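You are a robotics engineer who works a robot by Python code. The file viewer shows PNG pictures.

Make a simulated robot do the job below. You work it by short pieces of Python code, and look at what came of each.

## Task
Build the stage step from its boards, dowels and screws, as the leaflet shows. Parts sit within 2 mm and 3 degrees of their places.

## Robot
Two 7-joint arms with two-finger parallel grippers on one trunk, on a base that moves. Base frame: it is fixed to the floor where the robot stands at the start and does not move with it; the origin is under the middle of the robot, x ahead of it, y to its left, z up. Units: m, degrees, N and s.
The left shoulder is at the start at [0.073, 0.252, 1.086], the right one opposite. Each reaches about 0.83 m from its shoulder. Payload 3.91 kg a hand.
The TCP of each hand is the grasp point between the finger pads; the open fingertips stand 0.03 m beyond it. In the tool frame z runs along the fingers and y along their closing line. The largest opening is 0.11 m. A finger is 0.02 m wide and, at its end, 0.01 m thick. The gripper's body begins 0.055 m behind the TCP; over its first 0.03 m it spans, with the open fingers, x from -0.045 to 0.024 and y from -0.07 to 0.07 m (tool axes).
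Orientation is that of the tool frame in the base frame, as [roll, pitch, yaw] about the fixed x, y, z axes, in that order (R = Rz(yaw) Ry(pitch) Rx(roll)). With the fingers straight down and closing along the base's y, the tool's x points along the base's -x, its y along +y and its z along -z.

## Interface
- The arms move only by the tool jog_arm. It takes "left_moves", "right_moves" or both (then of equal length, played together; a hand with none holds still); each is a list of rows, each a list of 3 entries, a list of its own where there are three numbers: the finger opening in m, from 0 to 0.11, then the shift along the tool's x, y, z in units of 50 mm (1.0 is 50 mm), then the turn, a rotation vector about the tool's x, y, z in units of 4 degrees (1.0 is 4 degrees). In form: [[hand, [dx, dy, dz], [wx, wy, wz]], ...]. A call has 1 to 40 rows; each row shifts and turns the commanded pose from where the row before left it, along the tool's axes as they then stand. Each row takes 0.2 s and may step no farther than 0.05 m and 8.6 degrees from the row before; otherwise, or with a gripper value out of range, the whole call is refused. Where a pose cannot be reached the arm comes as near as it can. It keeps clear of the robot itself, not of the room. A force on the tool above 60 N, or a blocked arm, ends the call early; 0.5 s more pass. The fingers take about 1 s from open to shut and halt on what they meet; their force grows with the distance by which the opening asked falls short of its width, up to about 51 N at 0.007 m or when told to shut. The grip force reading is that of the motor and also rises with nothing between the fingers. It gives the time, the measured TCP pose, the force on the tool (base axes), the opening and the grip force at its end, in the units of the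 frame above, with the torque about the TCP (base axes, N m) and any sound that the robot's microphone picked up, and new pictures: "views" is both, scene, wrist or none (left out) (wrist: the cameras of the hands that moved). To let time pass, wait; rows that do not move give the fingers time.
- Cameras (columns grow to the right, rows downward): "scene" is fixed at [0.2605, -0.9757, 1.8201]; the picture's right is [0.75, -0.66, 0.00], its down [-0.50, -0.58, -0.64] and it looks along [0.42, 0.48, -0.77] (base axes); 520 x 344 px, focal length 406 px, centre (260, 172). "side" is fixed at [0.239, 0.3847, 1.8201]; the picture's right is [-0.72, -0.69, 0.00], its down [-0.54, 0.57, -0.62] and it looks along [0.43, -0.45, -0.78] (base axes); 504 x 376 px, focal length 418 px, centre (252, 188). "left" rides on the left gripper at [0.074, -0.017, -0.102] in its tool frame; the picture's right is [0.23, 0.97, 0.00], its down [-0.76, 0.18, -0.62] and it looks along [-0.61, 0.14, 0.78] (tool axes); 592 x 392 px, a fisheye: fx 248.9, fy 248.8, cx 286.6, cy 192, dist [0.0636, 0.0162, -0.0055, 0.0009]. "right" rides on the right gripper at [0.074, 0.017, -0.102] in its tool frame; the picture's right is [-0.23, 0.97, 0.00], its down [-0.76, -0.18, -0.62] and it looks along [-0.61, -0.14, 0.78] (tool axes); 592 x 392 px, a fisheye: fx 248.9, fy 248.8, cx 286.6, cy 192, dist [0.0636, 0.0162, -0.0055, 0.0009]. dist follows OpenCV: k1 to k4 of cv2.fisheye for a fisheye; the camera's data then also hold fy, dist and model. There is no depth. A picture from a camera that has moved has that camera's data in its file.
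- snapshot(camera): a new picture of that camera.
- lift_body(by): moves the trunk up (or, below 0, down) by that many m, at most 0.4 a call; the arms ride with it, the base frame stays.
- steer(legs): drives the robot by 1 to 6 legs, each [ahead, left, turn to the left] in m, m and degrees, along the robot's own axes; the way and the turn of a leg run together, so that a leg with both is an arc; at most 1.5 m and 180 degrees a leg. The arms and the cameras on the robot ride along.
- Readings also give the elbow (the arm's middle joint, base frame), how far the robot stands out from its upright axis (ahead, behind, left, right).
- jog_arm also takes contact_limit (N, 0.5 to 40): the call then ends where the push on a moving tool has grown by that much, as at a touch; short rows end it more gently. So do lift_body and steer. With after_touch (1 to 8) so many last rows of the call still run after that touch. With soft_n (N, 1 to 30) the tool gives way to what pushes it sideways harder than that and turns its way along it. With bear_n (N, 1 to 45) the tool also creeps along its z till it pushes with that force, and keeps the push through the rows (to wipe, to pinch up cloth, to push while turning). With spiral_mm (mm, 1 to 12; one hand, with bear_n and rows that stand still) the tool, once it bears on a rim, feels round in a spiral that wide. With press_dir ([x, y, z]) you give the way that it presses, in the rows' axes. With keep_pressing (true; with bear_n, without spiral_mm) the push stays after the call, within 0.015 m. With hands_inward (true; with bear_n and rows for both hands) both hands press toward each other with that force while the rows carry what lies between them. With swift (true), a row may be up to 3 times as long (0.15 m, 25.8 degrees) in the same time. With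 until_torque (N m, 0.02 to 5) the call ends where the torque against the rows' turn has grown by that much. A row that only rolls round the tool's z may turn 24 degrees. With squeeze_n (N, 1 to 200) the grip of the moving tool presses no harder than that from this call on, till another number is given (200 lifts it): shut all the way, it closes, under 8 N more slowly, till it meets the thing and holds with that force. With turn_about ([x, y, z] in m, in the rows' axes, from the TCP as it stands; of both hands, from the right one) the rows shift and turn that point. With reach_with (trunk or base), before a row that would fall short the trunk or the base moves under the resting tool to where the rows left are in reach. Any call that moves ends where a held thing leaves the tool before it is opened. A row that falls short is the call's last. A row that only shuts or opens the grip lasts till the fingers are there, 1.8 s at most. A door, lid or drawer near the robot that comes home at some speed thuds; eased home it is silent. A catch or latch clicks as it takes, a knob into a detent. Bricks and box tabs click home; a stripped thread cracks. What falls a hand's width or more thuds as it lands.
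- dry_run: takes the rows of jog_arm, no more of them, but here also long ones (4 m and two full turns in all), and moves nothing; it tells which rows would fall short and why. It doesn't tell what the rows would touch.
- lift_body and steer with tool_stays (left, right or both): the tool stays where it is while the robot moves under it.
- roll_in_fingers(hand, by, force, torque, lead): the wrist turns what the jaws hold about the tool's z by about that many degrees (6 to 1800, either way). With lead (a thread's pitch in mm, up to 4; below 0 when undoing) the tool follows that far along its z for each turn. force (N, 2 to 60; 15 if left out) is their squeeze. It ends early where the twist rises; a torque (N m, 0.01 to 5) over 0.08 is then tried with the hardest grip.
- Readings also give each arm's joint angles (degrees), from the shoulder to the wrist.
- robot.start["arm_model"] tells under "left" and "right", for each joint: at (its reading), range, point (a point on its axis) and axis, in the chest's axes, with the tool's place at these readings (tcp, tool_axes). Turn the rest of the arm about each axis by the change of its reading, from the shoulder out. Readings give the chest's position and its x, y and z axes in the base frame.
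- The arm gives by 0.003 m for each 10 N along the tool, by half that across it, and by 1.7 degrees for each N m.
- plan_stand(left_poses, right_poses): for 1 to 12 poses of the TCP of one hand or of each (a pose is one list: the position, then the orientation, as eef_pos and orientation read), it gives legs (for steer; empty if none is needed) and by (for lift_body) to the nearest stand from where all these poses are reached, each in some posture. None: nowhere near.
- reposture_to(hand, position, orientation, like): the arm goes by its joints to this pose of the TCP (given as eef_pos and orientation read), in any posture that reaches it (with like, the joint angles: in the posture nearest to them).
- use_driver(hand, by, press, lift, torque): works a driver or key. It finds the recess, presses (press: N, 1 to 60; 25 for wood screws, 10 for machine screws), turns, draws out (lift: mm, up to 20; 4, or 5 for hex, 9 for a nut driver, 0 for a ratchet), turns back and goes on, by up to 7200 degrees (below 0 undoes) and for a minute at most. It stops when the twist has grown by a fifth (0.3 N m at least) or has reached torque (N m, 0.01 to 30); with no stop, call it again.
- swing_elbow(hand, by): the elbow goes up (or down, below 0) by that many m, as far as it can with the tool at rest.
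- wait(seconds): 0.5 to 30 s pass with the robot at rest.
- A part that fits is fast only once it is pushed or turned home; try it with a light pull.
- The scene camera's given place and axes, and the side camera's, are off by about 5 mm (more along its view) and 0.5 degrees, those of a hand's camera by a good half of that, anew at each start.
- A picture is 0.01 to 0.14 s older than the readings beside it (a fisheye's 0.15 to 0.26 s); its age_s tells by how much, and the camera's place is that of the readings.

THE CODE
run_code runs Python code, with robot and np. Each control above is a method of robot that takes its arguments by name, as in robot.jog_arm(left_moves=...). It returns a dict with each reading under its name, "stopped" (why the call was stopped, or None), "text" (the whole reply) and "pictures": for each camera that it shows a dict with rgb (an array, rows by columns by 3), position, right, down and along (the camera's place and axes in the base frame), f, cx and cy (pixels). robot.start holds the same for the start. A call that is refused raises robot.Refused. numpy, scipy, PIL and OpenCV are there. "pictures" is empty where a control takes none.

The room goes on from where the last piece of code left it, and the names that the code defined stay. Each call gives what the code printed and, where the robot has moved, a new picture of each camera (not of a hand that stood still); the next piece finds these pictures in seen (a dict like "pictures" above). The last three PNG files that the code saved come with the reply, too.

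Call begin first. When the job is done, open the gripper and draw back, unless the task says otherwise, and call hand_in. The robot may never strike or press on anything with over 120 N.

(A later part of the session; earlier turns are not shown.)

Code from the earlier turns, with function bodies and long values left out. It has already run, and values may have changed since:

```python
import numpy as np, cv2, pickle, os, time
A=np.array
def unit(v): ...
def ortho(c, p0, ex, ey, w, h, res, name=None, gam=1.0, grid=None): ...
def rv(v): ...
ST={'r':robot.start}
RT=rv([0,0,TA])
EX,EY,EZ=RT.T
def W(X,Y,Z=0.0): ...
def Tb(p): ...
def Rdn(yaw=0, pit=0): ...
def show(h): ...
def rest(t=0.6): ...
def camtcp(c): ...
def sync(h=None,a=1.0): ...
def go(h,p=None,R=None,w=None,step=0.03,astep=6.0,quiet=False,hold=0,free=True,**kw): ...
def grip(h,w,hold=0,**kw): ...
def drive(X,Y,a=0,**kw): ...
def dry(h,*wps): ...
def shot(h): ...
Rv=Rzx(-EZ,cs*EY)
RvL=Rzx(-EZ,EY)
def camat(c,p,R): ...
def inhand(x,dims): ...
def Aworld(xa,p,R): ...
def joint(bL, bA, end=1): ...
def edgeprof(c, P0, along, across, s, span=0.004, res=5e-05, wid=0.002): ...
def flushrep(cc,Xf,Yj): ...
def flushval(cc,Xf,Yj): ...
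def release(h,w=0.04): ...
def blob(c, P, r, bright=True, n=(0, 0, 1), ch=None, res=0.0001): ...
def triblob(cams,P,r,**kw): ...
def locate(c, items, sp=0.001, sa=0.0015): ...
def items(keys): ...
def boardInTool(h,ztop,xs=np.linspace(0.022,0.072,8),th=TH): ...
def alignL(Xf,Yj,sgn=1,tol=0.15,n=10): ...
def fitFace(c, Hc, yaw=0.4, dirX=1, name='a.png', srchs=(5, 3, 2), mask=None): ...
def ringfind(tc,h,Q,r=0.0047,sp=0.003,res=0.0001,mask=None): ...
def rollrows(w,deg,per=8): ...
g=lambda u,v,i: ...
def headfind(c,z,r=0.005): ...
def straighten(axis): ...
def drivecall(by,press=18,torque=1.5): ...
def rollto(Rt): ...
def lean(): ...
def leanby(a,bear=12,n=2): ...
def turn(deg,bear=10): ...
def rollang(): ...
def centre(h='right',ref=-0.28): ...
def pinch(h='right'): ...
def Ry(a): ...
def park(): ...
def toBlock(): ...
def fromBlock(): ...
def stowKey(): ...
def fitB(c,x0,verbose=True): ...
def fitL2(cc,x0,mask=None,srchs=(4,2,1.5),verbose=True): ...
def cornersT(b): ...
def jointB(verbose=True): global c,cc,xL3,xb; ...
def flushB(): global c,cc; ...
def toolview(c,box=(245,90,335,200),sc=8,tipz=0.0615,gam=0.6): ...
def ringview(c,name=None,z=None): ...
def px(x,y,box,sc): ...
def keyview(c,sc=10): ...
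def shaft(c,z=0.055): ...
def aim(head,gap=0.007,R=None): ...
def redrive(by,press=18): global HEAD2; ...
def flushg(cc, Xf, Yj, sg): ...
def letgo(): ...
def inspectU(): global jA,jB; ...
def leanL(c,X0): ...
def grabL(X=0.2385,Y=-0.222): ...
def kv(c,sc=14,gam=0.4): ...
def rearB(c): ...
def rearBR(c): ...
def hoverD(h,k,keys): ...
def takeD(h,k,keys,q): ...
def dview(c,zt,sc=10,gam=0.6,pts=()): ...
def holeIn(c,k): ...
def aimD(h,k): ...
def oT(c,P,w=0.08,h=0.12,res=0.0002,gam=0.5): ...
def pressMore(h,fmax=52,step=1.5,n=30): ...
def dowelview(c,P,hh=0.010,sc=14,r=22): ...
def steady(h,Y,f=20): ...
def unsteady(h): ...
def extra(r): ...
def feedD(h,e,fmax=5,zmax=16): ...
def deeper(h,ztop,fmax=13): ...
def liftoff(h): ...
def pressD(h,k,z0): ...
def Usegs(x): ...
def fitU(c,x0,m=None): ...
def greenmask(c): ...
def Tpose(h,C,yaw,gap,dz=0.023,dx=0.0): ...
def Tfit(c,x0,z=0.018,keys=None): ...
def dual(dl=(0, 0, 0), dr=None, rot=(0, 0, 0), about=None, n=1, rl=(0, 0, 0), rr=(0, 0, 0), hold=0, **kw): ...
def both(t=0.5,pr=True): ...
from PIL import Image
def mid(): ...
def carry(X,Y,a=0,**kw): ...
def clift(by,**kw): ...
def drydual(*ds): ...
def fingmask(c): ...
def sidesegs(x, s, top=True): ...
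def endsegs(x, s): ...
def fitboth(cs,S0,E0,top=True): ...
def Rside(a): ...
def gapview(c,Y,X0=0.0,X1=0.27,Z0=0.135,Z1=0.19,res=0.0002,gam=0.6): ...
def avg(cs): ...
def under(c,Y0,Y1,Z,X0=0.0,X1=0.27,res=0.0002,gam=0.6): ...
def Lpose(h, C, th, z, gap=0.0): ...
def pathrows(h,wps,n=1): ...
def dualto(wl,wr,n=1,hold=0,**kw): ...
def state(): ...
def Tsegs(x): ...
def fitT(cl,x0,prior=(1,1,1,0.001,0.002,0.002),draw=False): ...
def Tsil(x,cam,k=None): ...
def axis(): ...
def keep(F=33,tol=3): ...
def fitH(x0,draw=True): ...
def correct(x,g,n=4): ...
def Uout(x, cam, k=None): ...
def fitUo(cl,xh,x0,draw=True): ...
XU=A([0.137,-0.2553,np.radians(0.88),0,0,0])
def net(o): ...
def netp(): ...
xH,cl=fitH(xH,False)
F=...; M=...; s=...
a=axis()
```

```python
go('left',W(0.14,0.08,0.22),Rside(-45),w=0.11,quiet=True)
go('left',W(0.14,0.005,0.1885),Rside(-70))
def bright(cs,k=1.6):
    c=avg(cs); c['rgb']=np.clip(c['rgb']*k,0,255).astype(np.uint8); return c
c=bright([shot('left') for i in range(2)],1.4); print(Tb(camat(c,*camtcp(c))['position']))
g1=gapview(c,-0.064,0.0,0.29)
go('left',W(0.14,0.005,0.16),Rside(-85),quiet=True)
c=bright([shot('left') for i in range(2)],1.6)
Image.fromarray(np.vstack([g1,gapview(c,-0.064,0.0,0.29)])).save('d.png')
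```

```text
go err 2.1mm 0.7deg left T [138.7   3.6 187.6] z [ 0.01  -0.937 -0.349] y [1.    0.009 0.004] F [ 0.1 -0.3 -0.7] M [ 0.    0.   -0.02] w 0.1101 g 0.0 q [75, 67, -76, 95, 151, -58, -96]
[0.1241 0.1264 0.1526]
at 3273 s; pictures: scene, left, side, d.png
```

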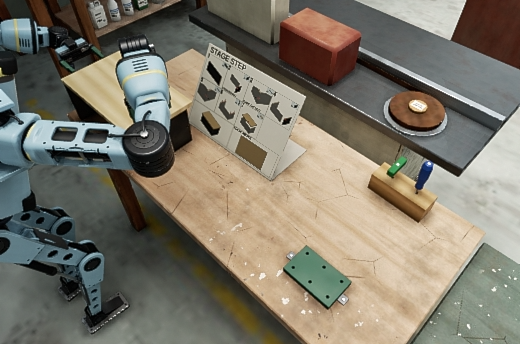

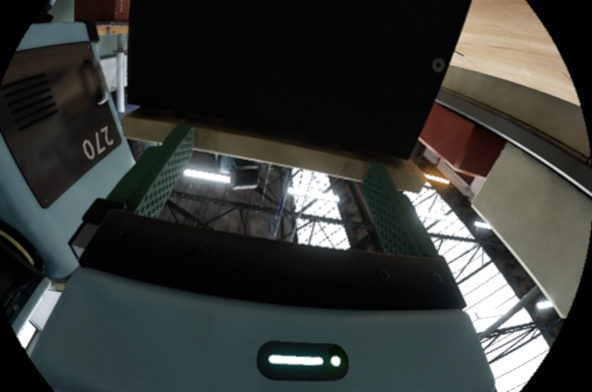

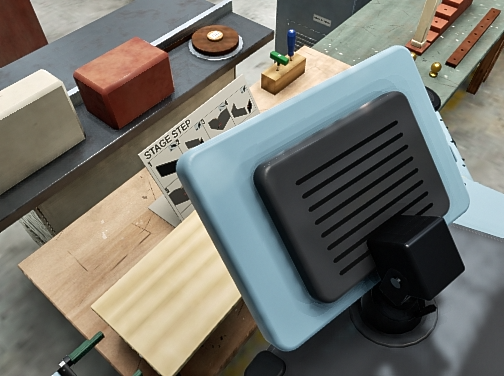

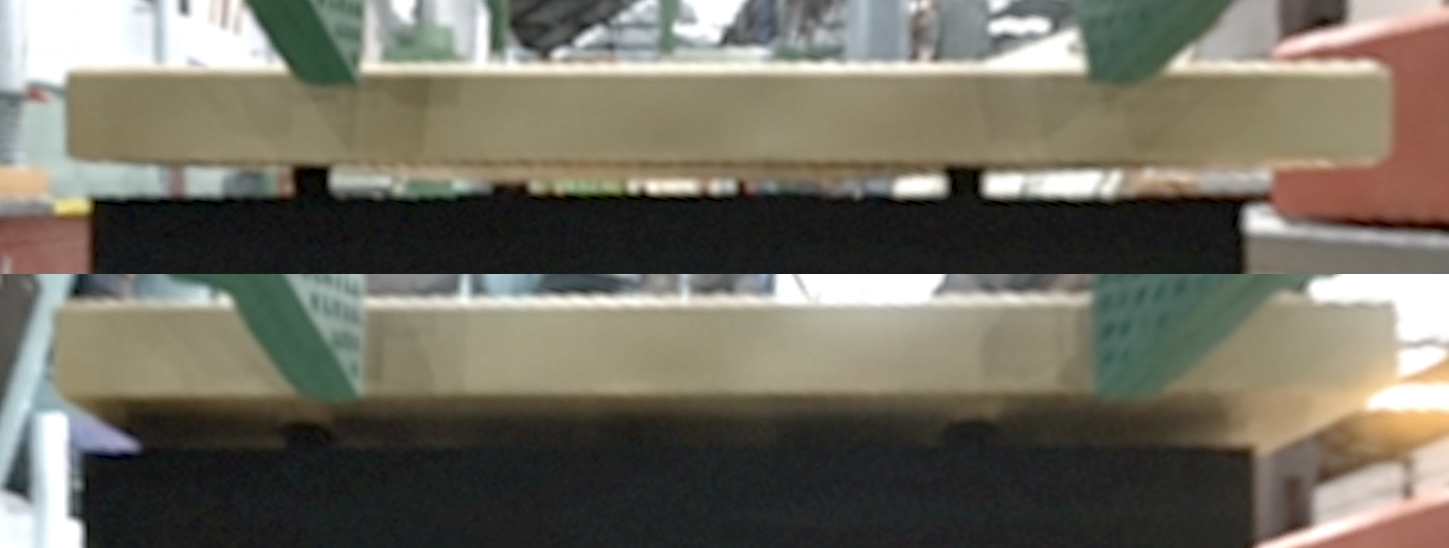

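```python
go('left',W(0.14,0.05,0.19),Rside(-75),quiet=True)
go('left',W(0.13,0.07,0.25),Rside(-40),quiet=True)
go('left',W(0.129,-0.02,0.27),RvL,quiet=True)
grip('left',0.0,1,squeeze_n=15); grip('right',0.0,1,squeeze_n=15); sync()
dualto([(W(0.129,-0.066,0.235),RvL)],[(W(0.135,-0.445,0.235),Rv)],n=5); sync()
dualto([(W(0.129,-0.066,0.212),RvL)],[(W(0.135,-0.445,0.212),Rv)],n=5); both(); sync(); show('left'); show('right')
```

```text
left T [127.9 -18.8 269.2] z [ 0.     0.005 -1.   ] y [ 1.    -0.004 -0.   ] F [-0.3 -0.5  0.3] M [-0.   -0.02  0.03] w 0.0281 g 0.0 q [96, 49, -69, 114, 87, -104, -27]
right T [  99.  -498.6  271.3] z [ 0.005 -0.    -1.   ] y [-1.     0.004 -0.005] F [-0.9 -0.2  0. ] M [0.   0.02 0.01] w 0.0227 g 0.0 q [102, 56, -77, 121, 91, -99, -25]
L [129.9 -65.7 214. ] [0.2 0.2 0.6] [ 0.    0.01 -0.04] | R [ 133.8 -444.   214.7] [-0.1 -0.5  0. ] [ 0.02 -0.01  0.01]
left T [129.9 -65.7 214. ] z [-0.003  0.002 -1.   ] y [ 1.     0.001 -0.003] F [0.2 0.2 0.6] M [ 0.    0.01 -0.04] w 0.0002 g 9.6 q [91, 42, -73, 112, 80, -100, -22]
right T [ 133.8 -444.   214.7] z [-0.004  0.009 -1.   ] y [-1.    -0.004  0.003] F [-0.1 -0.5  0. ] M [ 0.02 -0.01  0.01] w 0.0 g 19.8 q [99, 45, -82, 112, 84, -94, -24]
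at 3293 s; pictures: scene, right, left, side
```

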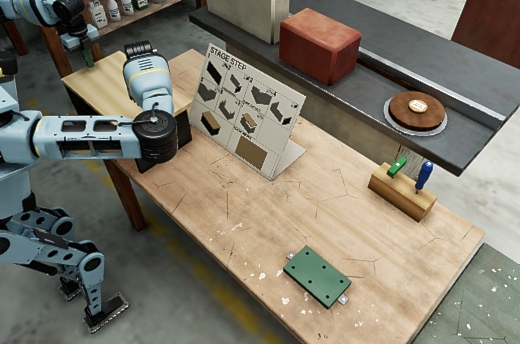

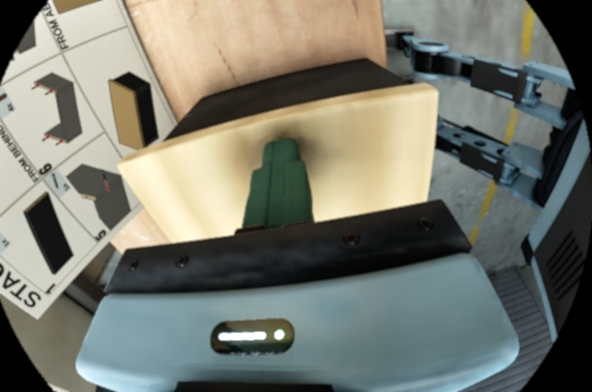

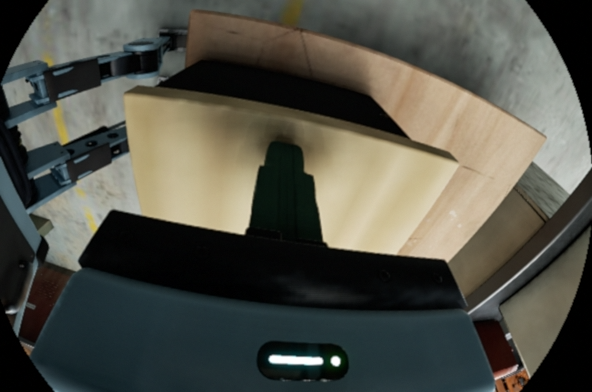

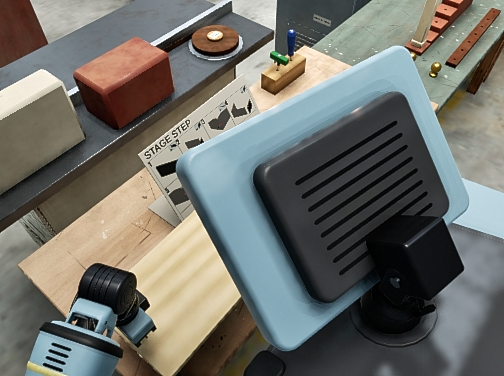

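```python
def press2(Fmax=40,nmax=30,step=1.2,hands=('left','right')):
    o=both()
    for i in range(nmax):
        d={}
        for h in('left','right'):
            F=o[h][0]
            if h not in hands: d[h]=A([0,0,0.]); continue
            dz=-np.clip((Fmax-F[2])*0.2,0,step if F[2]>2 else 1.5)
            d[h]=A([np.clip(F[0]*0.12,-0.6,0.6) if abs(F[0])>1.5 else 0,np.clip(F[1]*0.12,-0.6,0.6) if abs(F[1])>1.5 else 0,dz])
        if all(o[h][0][2]>Fmax-2.5 for h in hands): break
        r=dual(dl=d['left'],dr=d['right'],n=1)
        if r['stopped']: print('STOP',r['stopped']); break
        o=both()
        if ST['r'].get('stopped'): print('STOP'); sync(); break
    return o
o=press2(38,24)
```

```text
L [129.8 -65.6 214. ] [-0.1  0.1 -0.1] [-0.02  0.01  0.01] | R [ 133.8 -444.   214.7] [ 0.2  1.4 -0.2] [ 0.02 -0.   -0.01]
L [129.9 -66.4 211.4] [-0.3 -0.3 -0.2] [ 0.01 -0.03 -0.01] | R [ 134.7 -444.1  212.5] [ 0.5 -1.8 -0.6] [-0.05  0.03 -0.01]
L [128.9 -66.4 209.4] [0.  0.6 0.6] [ 0.01 -0.   -0.03] | R [ 134.2 -443.5  210.2] [-0.2  0.6 -0.6] [ 0.02 -0.01  0.01]
L [128.5 -67.1 209.4] [-0.1  0.4 -0.4] [0.02 0.01 0.  ] | R [ 134.6 -443.8  209.1] [-0.2 -0.2 -0.3] [-0.02  0.01 -0.01]
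L [129.3 -67.  205.5] [ 0.1 -0.3 -0.3] [-0.   -0.04  0.  ] | R [ 134.6 -442.8  207.9] [-0.   1.2 -0.2] [ 0.01 -0.01  0.  ]
L [128.3 -65.5 205.7] [-0.3  0.1  0. ] [0.03 0.01 0.02] | R [ 134.7 -444.6  205.9] [-0.8  0.6  0. ] [0.01 0.01 0.  ]
L [128.3 -65.5 205.4] [-0.1  0.6  4. ] [ 0.02 -0.   -0.04] | R [ 134.  -444.4  203. ] [-0.4  0.2  1.5] [-0.   -0.01 -0.01]
L [128.3 -65.5 205.4] [1.2 0.6 6.1] [ 0.01 -0.05  0.01] | R [ 133.9 -444.4  203. ] [1.2 0.2 5.6] [-0.04 -0.02 -0.01]
L [128.3 -65.5 205.3] [-0.5  0.4  9.9] [ 0.01 -0.   -0.02] | R [ 133.9 -444.4  202.9] [ 0.9 -0.1  8.5] [-0.1   0.04 -0.01]
L [128.7 -66.  204.4] [0.4 0.5 9.5] [-0.02 -0.02  0.01] | R [ 133.9 -444.3  202.9] [ 0.4 -0.6  8.5] [-0.09 -0.    0.02]
L [128.7 -66.  204.1] [ 1.2  2.  12.1] [-0.06 -0.02  0.02] | R [ 133.8 -444.2  202.6] [ 1.5 -2.1 10.1] [-0.13 -0.01  0.03]
L [128.7 -66.  203.9] [-0.8  0.8 12. ] [ 0.02 -0.   -0.02] | R [ 133.8 -444.2  203.7] [ 0.5 -1.4 11.6] [-0.11  0.03  0.02]
L [127.7 -65.5 203.6] [-0.2  1.3 14.4] [0.06 0.01 0.01] | R [ 133.7 -444.2  203.4] [ 2.8 -2.8 13.4] [-0.19 -0.02  0.  ]
L [127.7 -65.5 203.3] [ 0.2  1.9 15.3] [0.05 0.1  0.  ] | R [ 133.8 -444.3  202.3] [-0.4 -0.8 15.2] [-0.16  0.07  0.03]
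L [128.1 -66.3 204.1] [ 1.6  0.1 17.2] [0.06 0.05 0.02] | R [ 133.8 -444.3  201.8] [ 0.3 -1.  17.8] [-0.18  0.06  0.  ]
L [128.1 -66.3 204. ] [-0.3  2.  17.7] [0.06 0.04 0.03] | R [ 133.7 -444.3  201.8] [ 0.3 -2.  17.7] [-0.17  0.05  0.01]
L [129.3 -66.6 202.7] [ 1.2 -0.3 19.2] [0.12 0.05 0.02] | R [ 133.2 -444.3  202.6] [ 0.7  0.8 20. ] [-0.11  0.06  0.02]
L [129.3 -66.6 202.4] [-0.8  0.3 20.9] [0.12 0.11 0.01] | R [ 133.1 -444.3  202.1] [ 1.6  0.5 23.4] [-0.18  0.06  0.01]
L [128.8 -65.6 201.3] [ 0.4  3.2 23.8] [ 0.09  0.04 -0.04] | R [ 133.4 -442.9  202.1] [ 0.8 -2.  23.7] [-0.22  0.06  0.  ]
L [128.8 -65.6 200.9] [-2.2  1.  26.4] [ 0.09  0.09 -0.04] | R [ 133.4 -442.9  201.7] [-0.6 -1.2 26.1] [-0.19  0.15 -0.01]
L [129.5 -65.9 202. ] [-1.6  0.1 27.4] [0.14 0.1  0.  ] | R [ 134.  -443.8  200.7] [-0.3 -0.2 27.6] [-0.21  0.11  0.  ]
L [129.4 -65.9 201.6] [ 1.8  1.  29.6] [ 0.08  0.05 -0.01] | R [ 134.  -443.8  200.2] [-1.3 -1.1 29.3] [-0.21  0.1  -0.05]
L [127.4 -66.  201.7] [ 0.5 -0.8 30.9] [ 0.11  0.09 -0.01] | R [ 133.7 -444.5  199.3] [ 1.  -2.  32.1] [-0.24  0.12 -0.02]
L [127.4 -66.  201.6] [-0.4 -0.1 30.6] [0.13 0.11 0.  ] | R [ 133.7 -444.5  199. ] [-0.1 -2.4 33.1] [-0.26  0.11  0.02]
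L [127.4 -66.  201.3] [ 1.9  0.1 34.1] [ 0.1   0.05 -0.05] | R [ 133.7 -442.8  200.3] [-1.2 -2.  33.8] [-0.24  0.21 -0.02]
at 3316 s; pictures: scene, right, left, side
```

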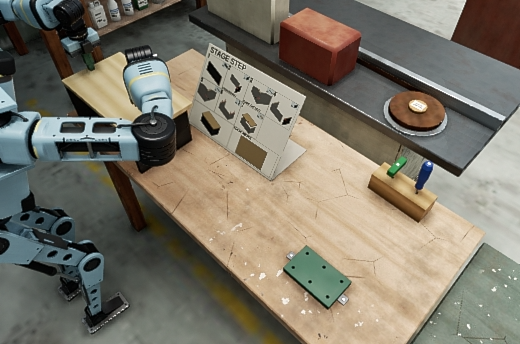

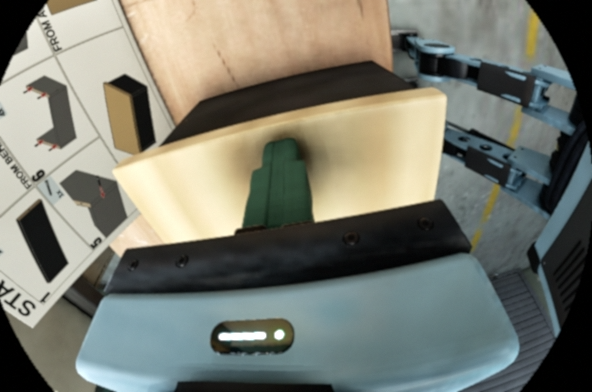

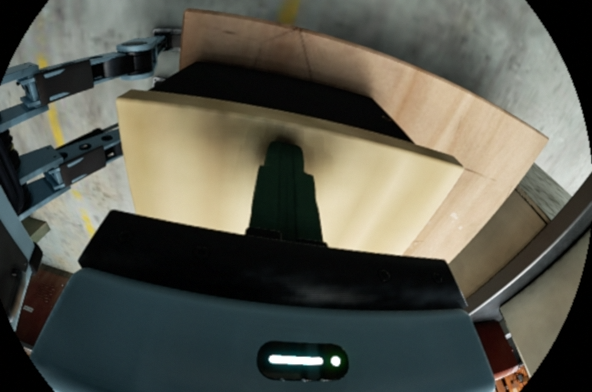

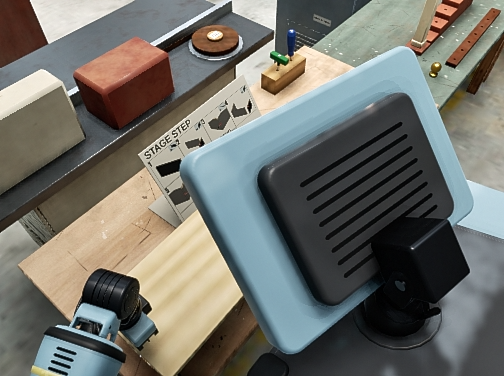

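```python
o=press2(47,14,step=1.0)
```

```text
L [128.3 -66.4 199.7] [ 1.7  0.9 31.7] [ 0.16  0.07 -0.02] | R [ 133.7 -442.8  200.3] [-0.9 -1.1 34.7] [-0.29  0.18 -0.02]
L [128.4 -66.4 199.2] [-1.1  1.6 34.2] [0.15 0.17 0.03] | R [ 133.6 -442.9  200.1] [ 0.1 -0.4 34.2] [-0.25  0.14  0.02]
L [128.4 -66.4 199.2] [-1.8  1.7 38.1] [ 0.11  0.19 -0.01] | R [ 133.6 -442.8  200. ] [ 1.2 -2.3 35.4] [-0.26  0.13  0.02]
L [128.3 -66.3 199.2] [-0.2 -0.5 39.5] [0.12 0.13 0.  ] | R [ 133.7 -442.8  200. ] [-0.6 -0.7 37.6] [-0.29  0.18 -0.02]
L [128.3 -66.3 199.2] [ 0.1  0.4 42.3] [0.09 0.15 0.  ] | R [ 133.6 -442.9  200. ] [ 1.4 -0.1 38.8] [-0.25  0.17  0.  ]
L [128.2 -66.3 199.2] [ 0.6 -0.4 43.5] [0.13 0.18 0.01] | R [ 133.6 -442.9  200. ] [ 1.6  0.4 41. ] [-0.28  0.18  0.02]
L [128.2 -66.3 199.2] [ 0.4 -0.4 43.5] [0.15 0.17 0.01] | R [ 133.6 -442.8  200. ] [ 0.7  0.1 44.9] [-0.29  0.17  0.  ]
L [128.2 -66.3 199.2] [-0.2 -0.1 44.6] [0.17 0.15 0.  ] | R [ 133.5 -442.8  200. ] [ 1.5 -0.1 44.6] [-0.32  0.2   0.01]
at 3323 s; pictures: scene, side
```

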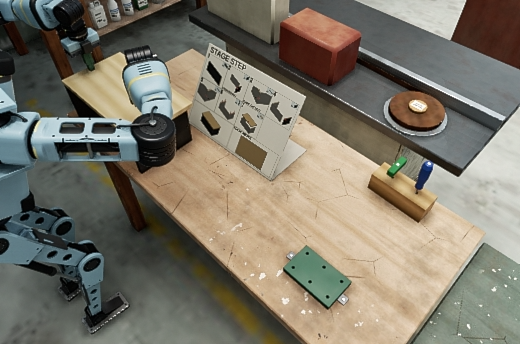

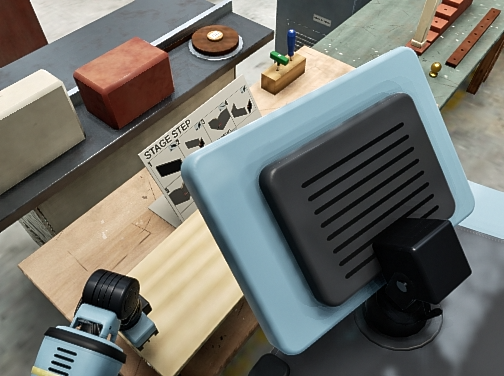

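```python
def unload():
    for i in range(8):
        o=both(pr=False)
        if max(o['left'][0][2],o['right'][0][2])<1.5: break
        dual(dl=(0,0,np.clip(o['left'][0][2]*0.3+1,1,5)),dr=(0,0,np.clip(o['right'][0][2]*0.3+1,1,5)),n=2)
    dual(dl=(0,0,8),n=2); sync()
unload()
for nm,pl,pr in(('rear',(0.064,-0.067),(0.069,-0.446)),('front',(0.197,-0.065),(0.202,-0.444))):
    print(nm)
    dualto([(W(*pl,0.213),RvL)],[(W(*pr,0.213),Rv)],n=5); sync()
    dualto([(W(*pl,0.204),RvL)],[(W(*pr,0.204),Rv)],n=3); sync()
    o=press2(42,22,step=2.0); unload()
```

```text
rear
L [ 62.2 -65.5 204. ] [-0.7 -0.9 -0.9] [0.   0.04 0.01] | R [  67.9 -444.6  203.4] [0.1 0.9 0.5] [ 0.02 -0.    0.01]
L [ 62.4 -66.  202.2] [-0.6 -0.3 -1. ] [-0.   -0.03  0.01] | R [  68.5 -445.4  202.5] [ 0.1 -0.3  0.6] [ 0.01 -0.04  0.01]
L [ 63.8 -64.9 199.7] [-0.1  0.3 -0.4] [-0.01  0.   -0.06] | R [  68.8 -445.1  200.9] [-0.1 -0.1 -0.1] [-0.01  0.04 -0.01]
L [ 64.9 -65.9 198.9] [-0.7  0.2 -0.6] [-0.04  0.03 -0.01] | R [  68.7 -445.9  199.5] [ 0.5 -0.5  0.4] [ 0.01  0.05 -0.02]
L [ 64.1 -64.9 197.8] [0.  0.4 4.1] [ 0.    0.   -0.04] | R [  68.7 -445.   197.9] [-0.5 -0.7  3.4] [ 0.    0.03 -0.02]
L [ 64.1 -64.9 197.8] [ 1.1 -0.6  8. ] [ 0.02  0.02 -0.01] | R [  68.7 -445.   197.9] [ 0.1 -0.8  7.8] [0.   0.04 0.03]
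L [ 64.1 -64.9 197.8] [ 1.3  0.7 12.5] [ 0.02  0.01 -0.02] | R [  68.7 -445.   197.9] [-1.5 -0.1 13.4] [0.02 0.11 0.02]
L [ 64.  -64.9 197.8] [ 0.2  1.2 16.9] [ 0.08  0.09 -0.04] | R [  68.6 -445.   197.9] [ 1.4 -1.4 16.9] [-0.04  0.1   0.01]
L [ 63.9 -64.9 197.8] [ 2.   3.8 21.3] [ 0.06  0.07 -0.03] | R [  68.6 -445.   197.9] [-0.2 -2.8 21.2] [-0.02  0.15  0.02]
L [ 63.9 -64.9 197.8] [ 2.3  4.2 25.7] [ 0.09 -0.01 -0.02] | R [  68.6 -445.   197.9] [-1.  -1.4 26.2] [-0.05  0.15  0.02]
L [ 63.9 -64.9 197.8] [ 1.1  2.2 30.8] [0.04 0.16 0.03] | R [  68.4 -445.1  197.9] [ 0.9 -1.3 29.8] [-0.03  0.15  0.02]
L [ 63.9 -64.8 197.8] [-1.1  0.9 34.2] [0.11 0.14 0.03] | R [  68.4 -445.1  197.9] [ 1.2 -1.5 33.5] [-0.08  0.19  0.01]
L [ 63.9 -64.8 197.8] [-1.6  1.  38.9] [0.11 0.15 0.02] | R [  68.3 -445.1  197.9] [ 1.7 -1.4 38.6] [-0.1   0.25  0.02]
L [ 63.9 -64.8 197.8] [-0.5  2.1 37.4] [0.11 0.16 0.  ] | R [  68.3 -445.1  197.9] [ 1.4 -1.7 37. ] [-0.04  0.22  0.  ]
L [ 63.8 -64.8 197.8] [ 0.4 -0.9 40.7] [0.13 0.17 0.02] | R [  68.3 -445.1  197.9] [ 1.4 -0.6 39.3] [-0.1   0.21  0.  ]
L [ 63.8 -64.8 197.8] [-0.2 -1.2 40.1] [ 0.11  0.18 -0.04] | R [  68.3 -445.1  197.9] [ 0.7 -1.7 42. ] [-0.11  0.23 -0.05]
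front
L [195.9 -65.3 203.8] [ 0.6  0.7 -0.6] [ 0.02 -0.03  0.05] | R [ 201.9 -444.3  202.9] [-0.9  0.4 -0.1] [0.   0.02 0.02]
L [194.6 -65.1 202.4] [-0.7  1.1 -0.2] [-0.03  0.02 -0.01] | R [ 200.2 -445.2  202.7] [ 0.2  0.3 -0.3] [-0.   -0.01 -0.01]
L [195.3 -65.5 200. ] [ 0.2 -0.  -0.8] [-0.04  0.02  0.  ] | R [ 200.7 -445.8  201.8] [-0.3  0.1 -0.8] [-0.03 -0.01 -0.01]
L [195.2 -65.2 198.6] [ 0.9  0.  -0.5] [-0.04  0.01 -0.01] | R [ 199.1 -445.3  199.3] [-0.6  0.3 -0.8] [-0.01  0.    0.03]
L [195.2 -65.2 198.6] [-0.5  0.7  1.9] [0. 0. 0.] | R [ 199.6 -444.6  199.3] [-1. -1.  1.] [-0.01 -0.02 -0.01]
L [195.2 -65.2 198.6] [-0.3  0.4  6.4] [ 0.01  0.08 -0.04] | R [ 199.7 -444.4  199.3] [-0.6 -1.   3.9] [-0.02 -0.04 -0.03]
L [195.1 -65.1 198.6] [2.6 0.2 9.9] [ 0.01 -0.01  0.03] | R [ 199.6 -444.5  199.2] [-0.1 -1.   8.2] [-0.01  0.03  0.  ]
L [195.1 -65.2 198.6] [ 1.2  0.7 15. ] [ 0.06  0.11 -0.01] | R [ 199.6 -444.5  199.2] [ 1.1 -2.  10.2] [-0.01  0.04  0.02]
L [195.  -65.2 198.6] [ 0.3  0.9 17.4] [ 0.05  0.1  -0.02] | R [ 199.6 -444.5  199.2] [-1.6 -1.  16. ] [-0.04  0.08  0.01]
L [195.  -65.2 198.6] [ 0.1  1.  21.7] [ 0.09  0.12 -0.01] | R [ 199.5 -444.5  199.2] [ 1.7 -2.3 18.7] [-0.04  0.07  0.04]
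L [194.9 -65.2 198.6] [ 0.4  0.9 24.1] [ 0.1   0.09 -0.03] | R [ 199.5 -444.5  199.2] [-1.  -2.4 24.1] [-0.06  0.14  0.  ]
L [194.9 -65.2 198.6] [-0.4  2.2 28.3] [ 0.11  0.11 -0.04] | R [ 199.5 -444.5  199.2] [-0.1 -1.8 24.3] [-0.08  0.13  0.04]
L [194.9 -65.2 198.6] [-0.5  2.6 32.4] [ 0.16  0.16 -0.01] | R [ 199.5 -444.5  199.2] [-0.6 -2.6 28. ] [-0.1   0.15  0.05]
L [194.8 -65.1 198.6] [ 1.   1.7 34.8] [0.14 0.17 0.01] | R [ 199.4 -444.6  199.2] [-1.4  0.7 32.3] [-0.1   0.19 -0.03]
L [194.8 -65.2 198.6] [ 0.3  2.3 37.1] [ 0.17  0.15 -0.07] | R [ 199.4 -444.6  199.2] [ 0.3 -0.3 35.1] [-0.1   0.17  0.01]
L [194.7 -65.1 198.6] [ 0.5  0.9 37.6] [0.19 0.17 0.01] | R [ 199.3 -444.6  199.2] [ 1.  -2.5 37.6] [-0.19  0.16  0.02]
L [194.7 -65.1 198.6] [ 1.1  0.8 39.6] [ 0.19  0.2  -0.01] | R [ 199.3 -444.6  199.2] [ 1.  -1.1 39.9] [-0.17  0.21  0.07]
at 3387 s; pictures: scene, right, left, side
```

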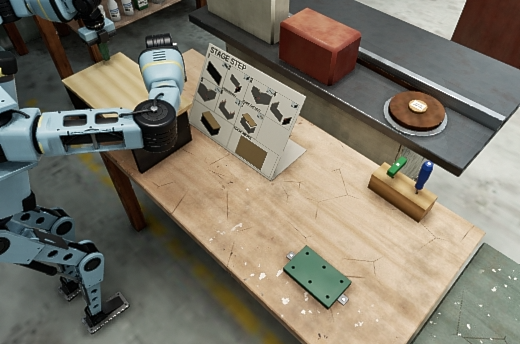

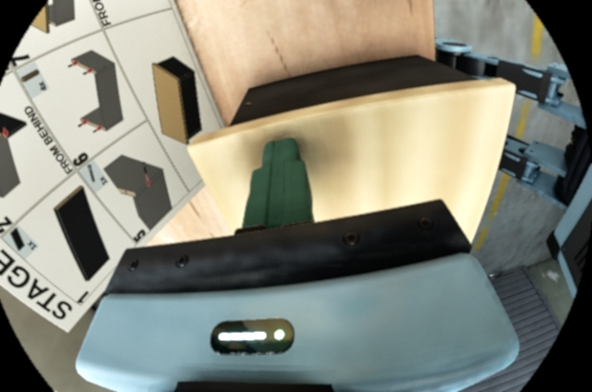

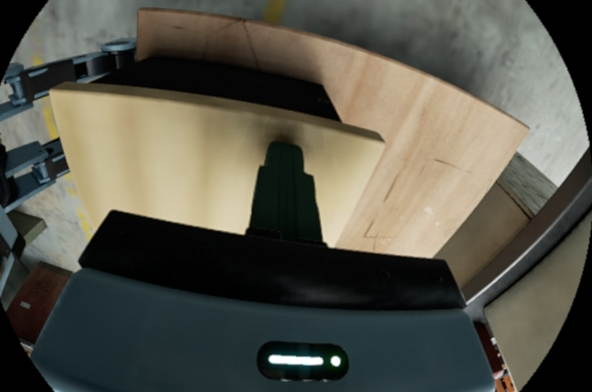

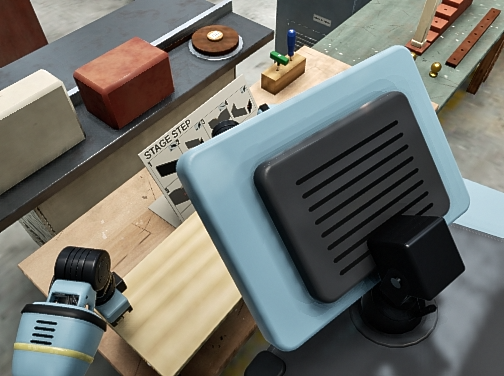

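```python
dual(dl=(-40,20,50),dr=(-60,-20,50),n=5); sync()
grip('left',0.11,1,squeeze_n=200); grip('right',0.11,1,squeeze_n=200); sync()
go('left',W(0.14,0.0,0.27),RvL,quiet=True)
go('left',W(0.14,0.08,0.22),Rside(-45),quiet=True)
go('left',W(0.14,0.005,0.1885),Rside(-70),quiet=True)
c=bright([shot('left') for i in range(2)],1.4); print(Tb(camat(c,*camtcp(c))['position'])); cFB=c
g1=gapview(c,-0.055,0.0,0.29)
def RsideR(a): return RT@rv([a,0,0])@RT.T@Rv
dry('right',(W(0.13,-0.52,0.27),Rv),(W(0.13,-0.58,0.23),RsideR(45)),(W(0.13,-0.52,0.1885),RsideR(70)))
Image.fromarray(g1).save('d.png')
```

```text
left T [155.7 -43.2 257.7] z [ 0.002  0.003 -1.   ] y [1.    0.001 0.002] F [ 0.2 -0.3  0.4] M [ 0.    0.   -0.03] w 0.1097 g 0.1 q [96, 43, -71, 107, 85, -103, -28]
right T [ 140.7 -466.   261.2] z [-0.002 -0.002 -1.   ] y [-1.    -0.004  0.002] F [-0.4  0.1  0.3] M [ 0.02 -0.    0.02] w 0.1102 g 0.0 q [104, 47, -80, 111, 89, -98, -26]
[0.1241 0.1285 0.1535]
1 4 6 every row is in reach
at 3398 s; pictures: scene, right, left, side, d.png
```

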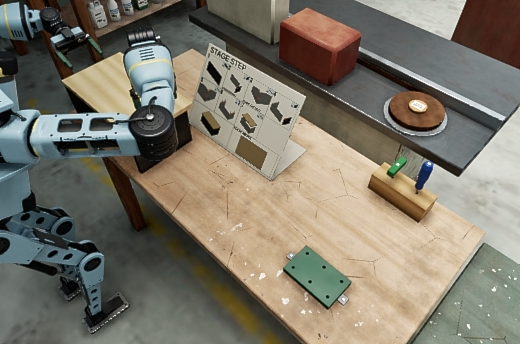

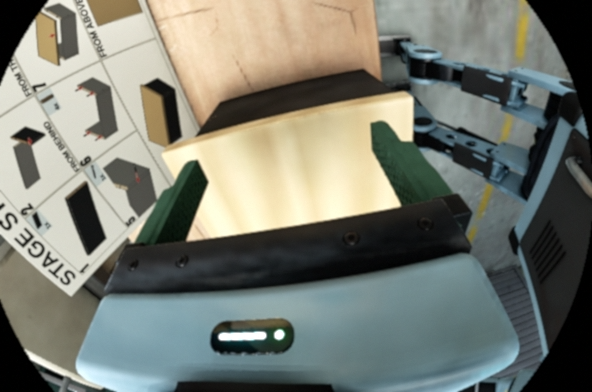

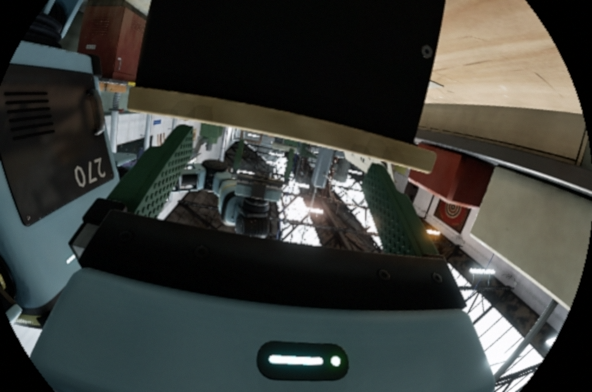

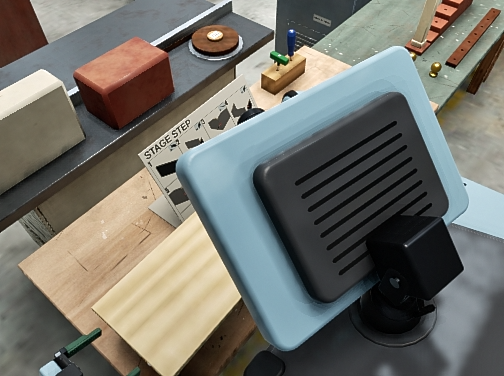

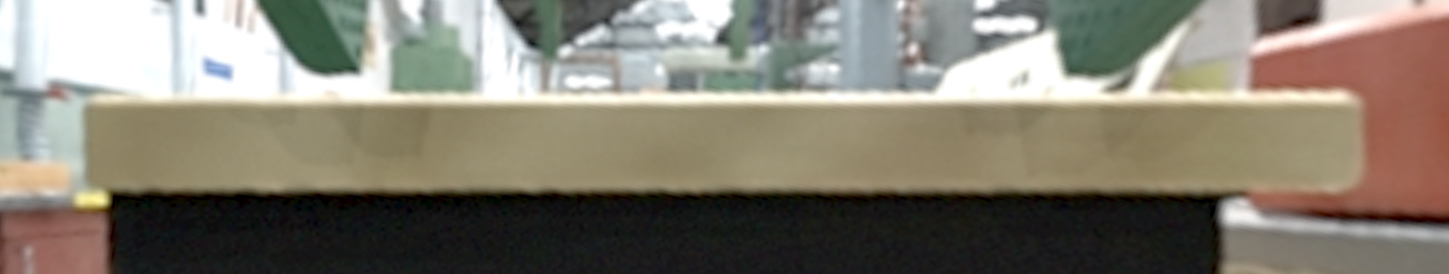

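```python
go('left',W(0.14,0.07,0.23),Rside(-45),quiet=True)
go('left',W(0.10,0.05,0.30),RvL,quiet=True)
go('right',W(0.13,-0.52,0.27),Rv,quiet=True)
go('right',W(0.13,-0.58,0.23),RsideR(45),quiet=True)
go('right',W(0.13,-0.52,0.1885),RsideR(70))
c=bright([shot('right') for i in range(2)],1.0); print(Tb(camat(c,*camtcp(c))['position'])); cFA=c
Image.fromarray(np.vstack([g1,gapview(c,-0.455,0.0,0.29,gam=0.8)])).save('d.png')
```

```text
go err 1.4mm 0.6deg right T [ 129.  -520.   187.6] z [ 0.005  0.938 -0.347] y [-1.     0.007  0.005] F [-0.5 -0.5  0.2] M [-0.   -0.02  0.  ] w 0.1102 g 0.1 q [68, 69, -68, 95, 149, -60, -95]
[ 0.1088 -0.6476  0.1556]
at 3407 s; pictures: scene, right, left, side, d.png
```

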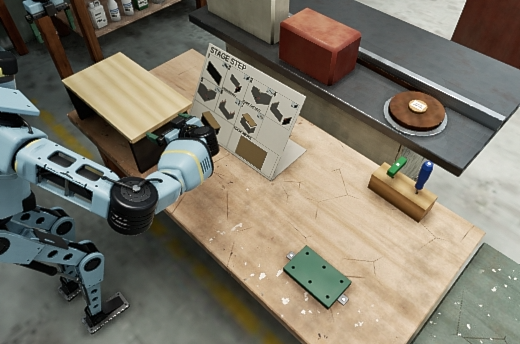

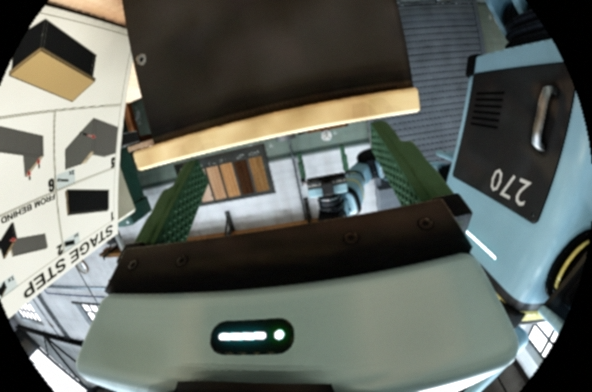

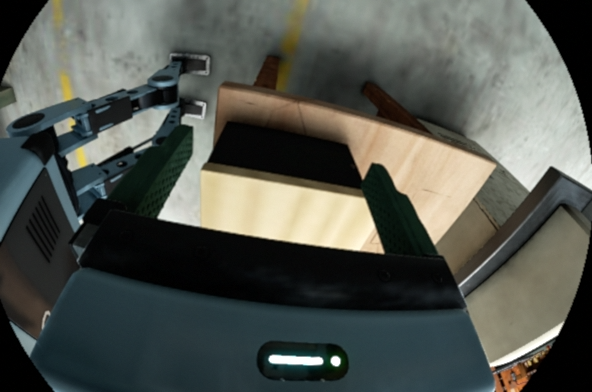

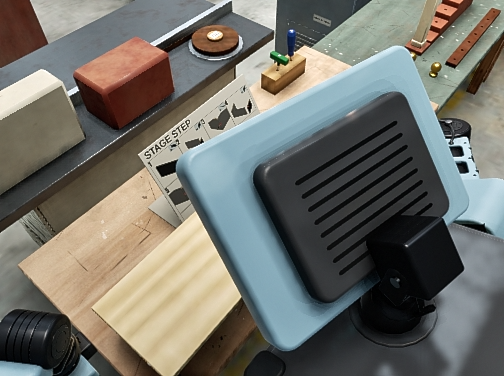

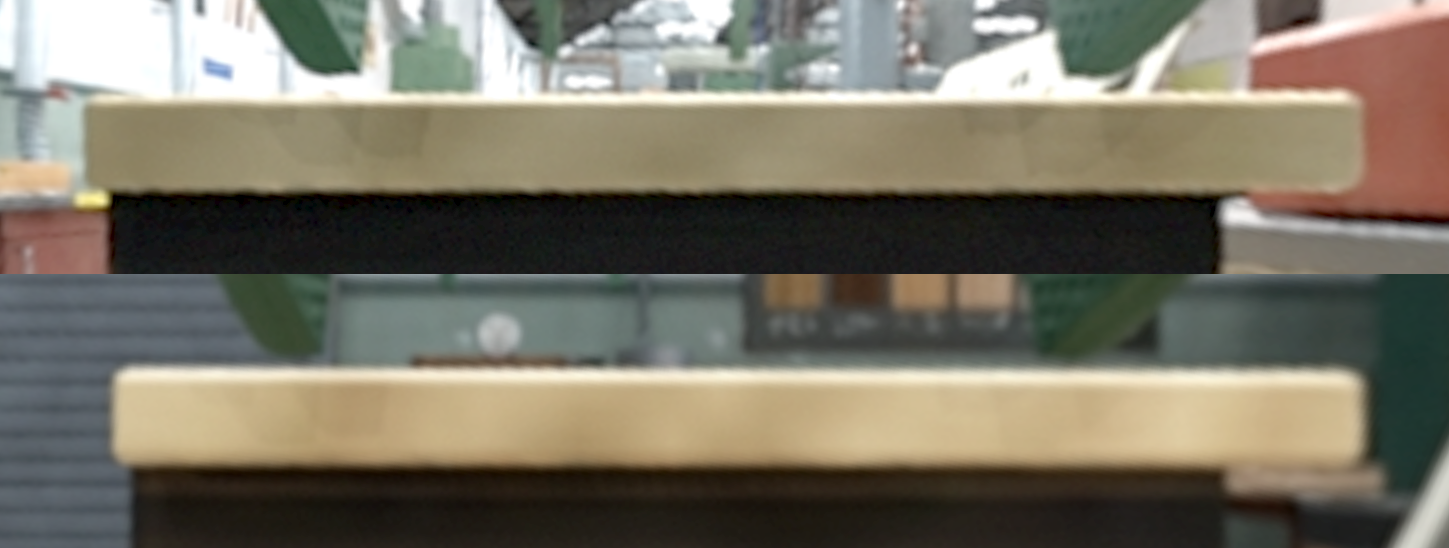

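```python
go('right',W(0.13,-0.58,0.23),RsideR(45),quiet=True)
go('right',W(0.12,-0.58,0.29),Rv,quiet=True)
go('right',W(0.16,-0.58,0.29),Rdn(45),quiet=True)
go('right',W(0.20,-0.58,0.27),Rdn(0,15),quiet=True)
cLf=shot('right'); cc=camat(cLf,*camtcp(cLf))
up_=unit(RT@A([0.157,0,0.267])); rt=unit(W(0.306,-0.795,0)-W(0.293,-0.373,0)); up_=unit(up_-rt*(up_@rt)); ctr=(W(0.306,-0.795,0)+W(0.293,-0.373,0))/2+up_*0.155
Image.fromarray(ortho(cc,ctr,rt,-up_,0.46,0.34,0.0004)).save('e.png')
go('right',W(0.10,-0.55,0.30),Rdn(0),quiet=True)
go('left',W(0.10,0.03,0.30),Rdn(-45),quiet=True); go('left',W(0.10,0.0,0.30),Rdn(0),quiet=True)
drive(-0.55,-0.2535,0)
dry('left',(W(-0.09,-0.2,0.22),Rdn(0,25)))
```

```text
base [-0.5483 -0.2502 -0.8492] None
3 every row is in reach
at 3424 s; pictures: scene, right, left, side, e.png
```

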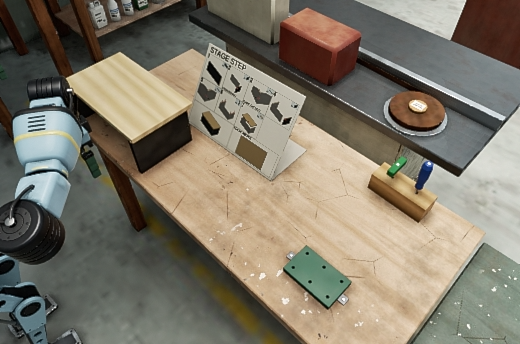

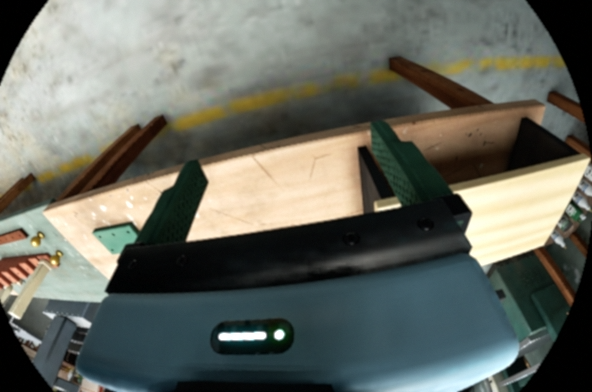

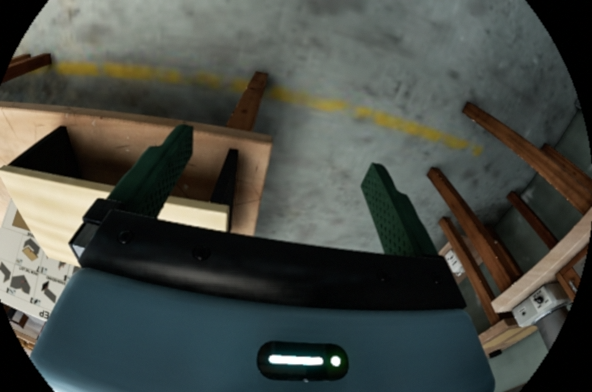

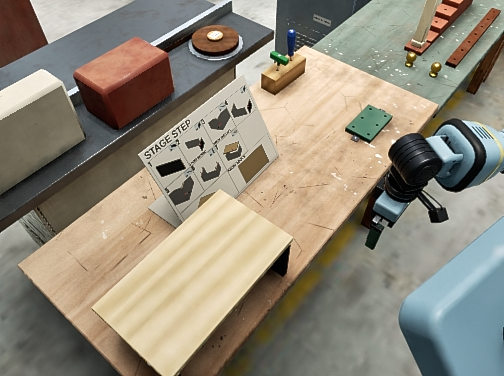

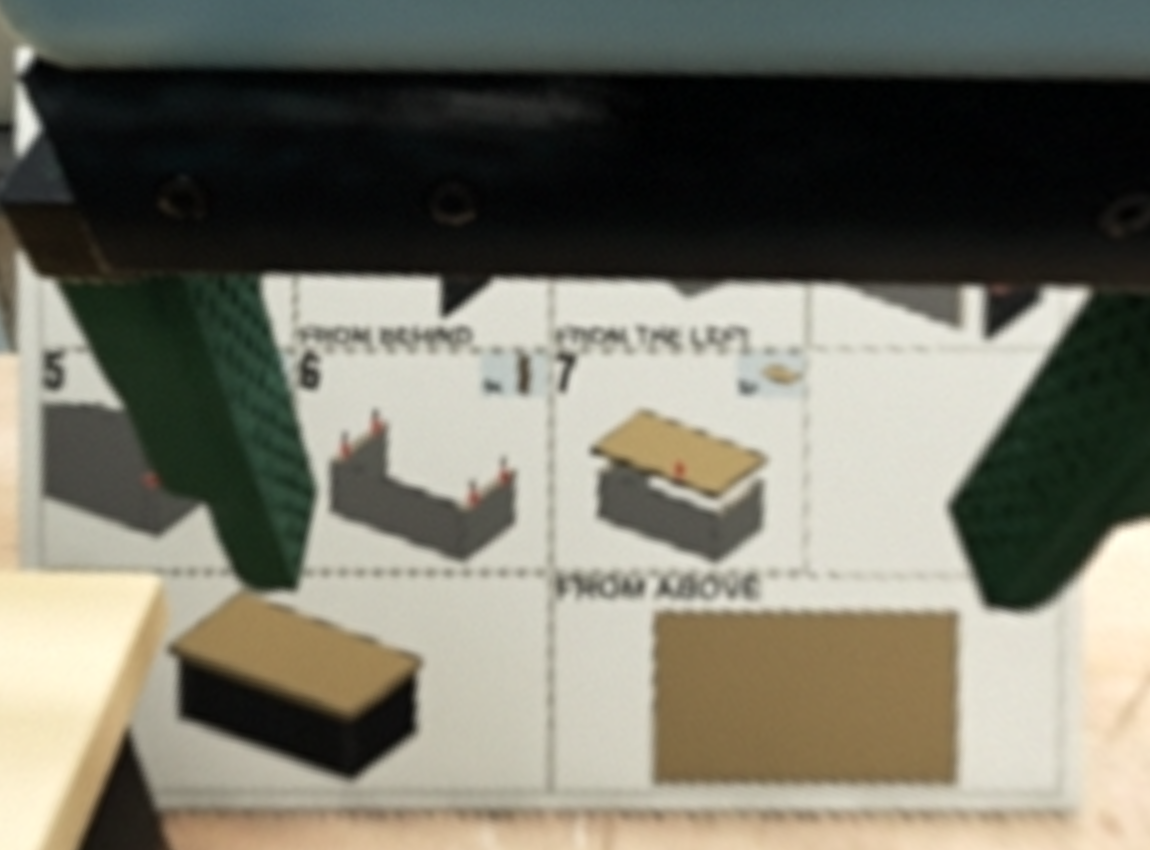

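```python
go('left',W(-0.10,-0.235,0.22),Rdn(0,25),quiet=True)
go('left',W(-0.06,-0.235,0.20),Rdn(0,30),quiet=True)
c=bright([shot('left') for i in range(2)],1.2); cc=camat(c,*camtcp(c))
im=ortho(cc,W(0.026,-0.256,0.09),-(RT@rv([0,0,0.85])@A([0,1,0.])),-EZ,0.48,0.21,0.0003); Image.fromarray((255*(im/255.)**0.6).astype(np.uint8)).save('d.png')
go('left',W(-0.12,-0.02,0.30),Rdn(0),quiet=True)
rest(3); show('left'); show('right'); print(ST['r']['text'].split('\n')[-1])
```

```text
left T [-120.9  -20.5  299.4] z [ 0.003 -0.004 -1.   ] y [ 0.004  1.    -0.003] F [ 0.5 -0.8 -0.2] M [-0.04 -0.01 -0.01] w 0.1097 g 0.0 q [102, 51, -72, 116, 93, -104, 65]
right T [-141.9 -552.2  300.4] z [ 0.002 -0.    -1.   ] y [0.013 1.    0.   ] F [-0.6 -0.1 -0.8] M [ 0.05 -0.03 -0.03] w 0.1102 g 0.1 q [104, 63, -74, 119, 95, -102, 57]
stops so far: 1, the hardest at 79 N
at 3434 s; pictures: scene, left, side, d.png
```

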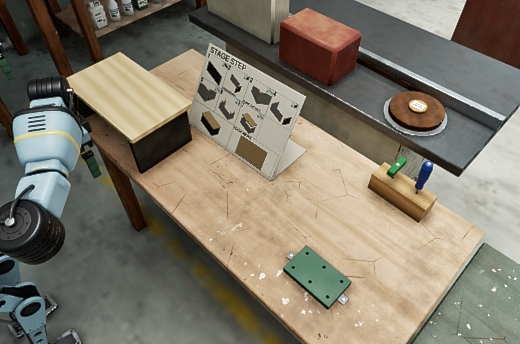

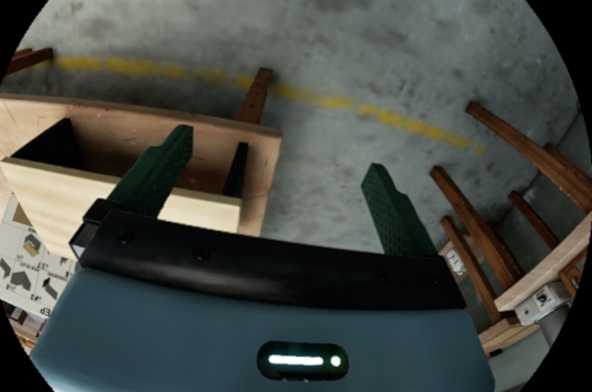

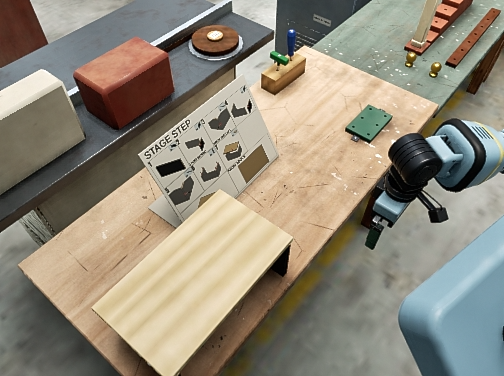

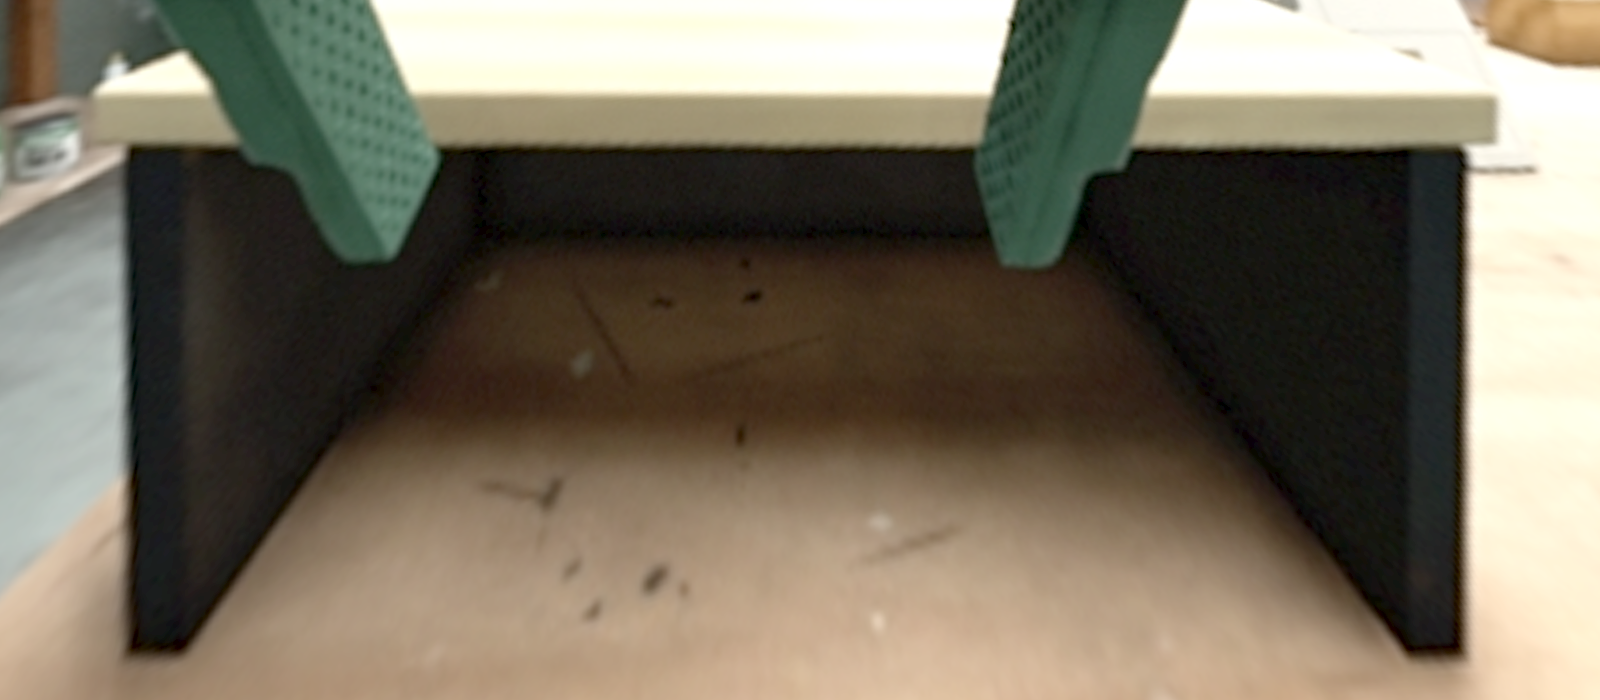

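Request:
hand_in()

```text
Handed in.
```

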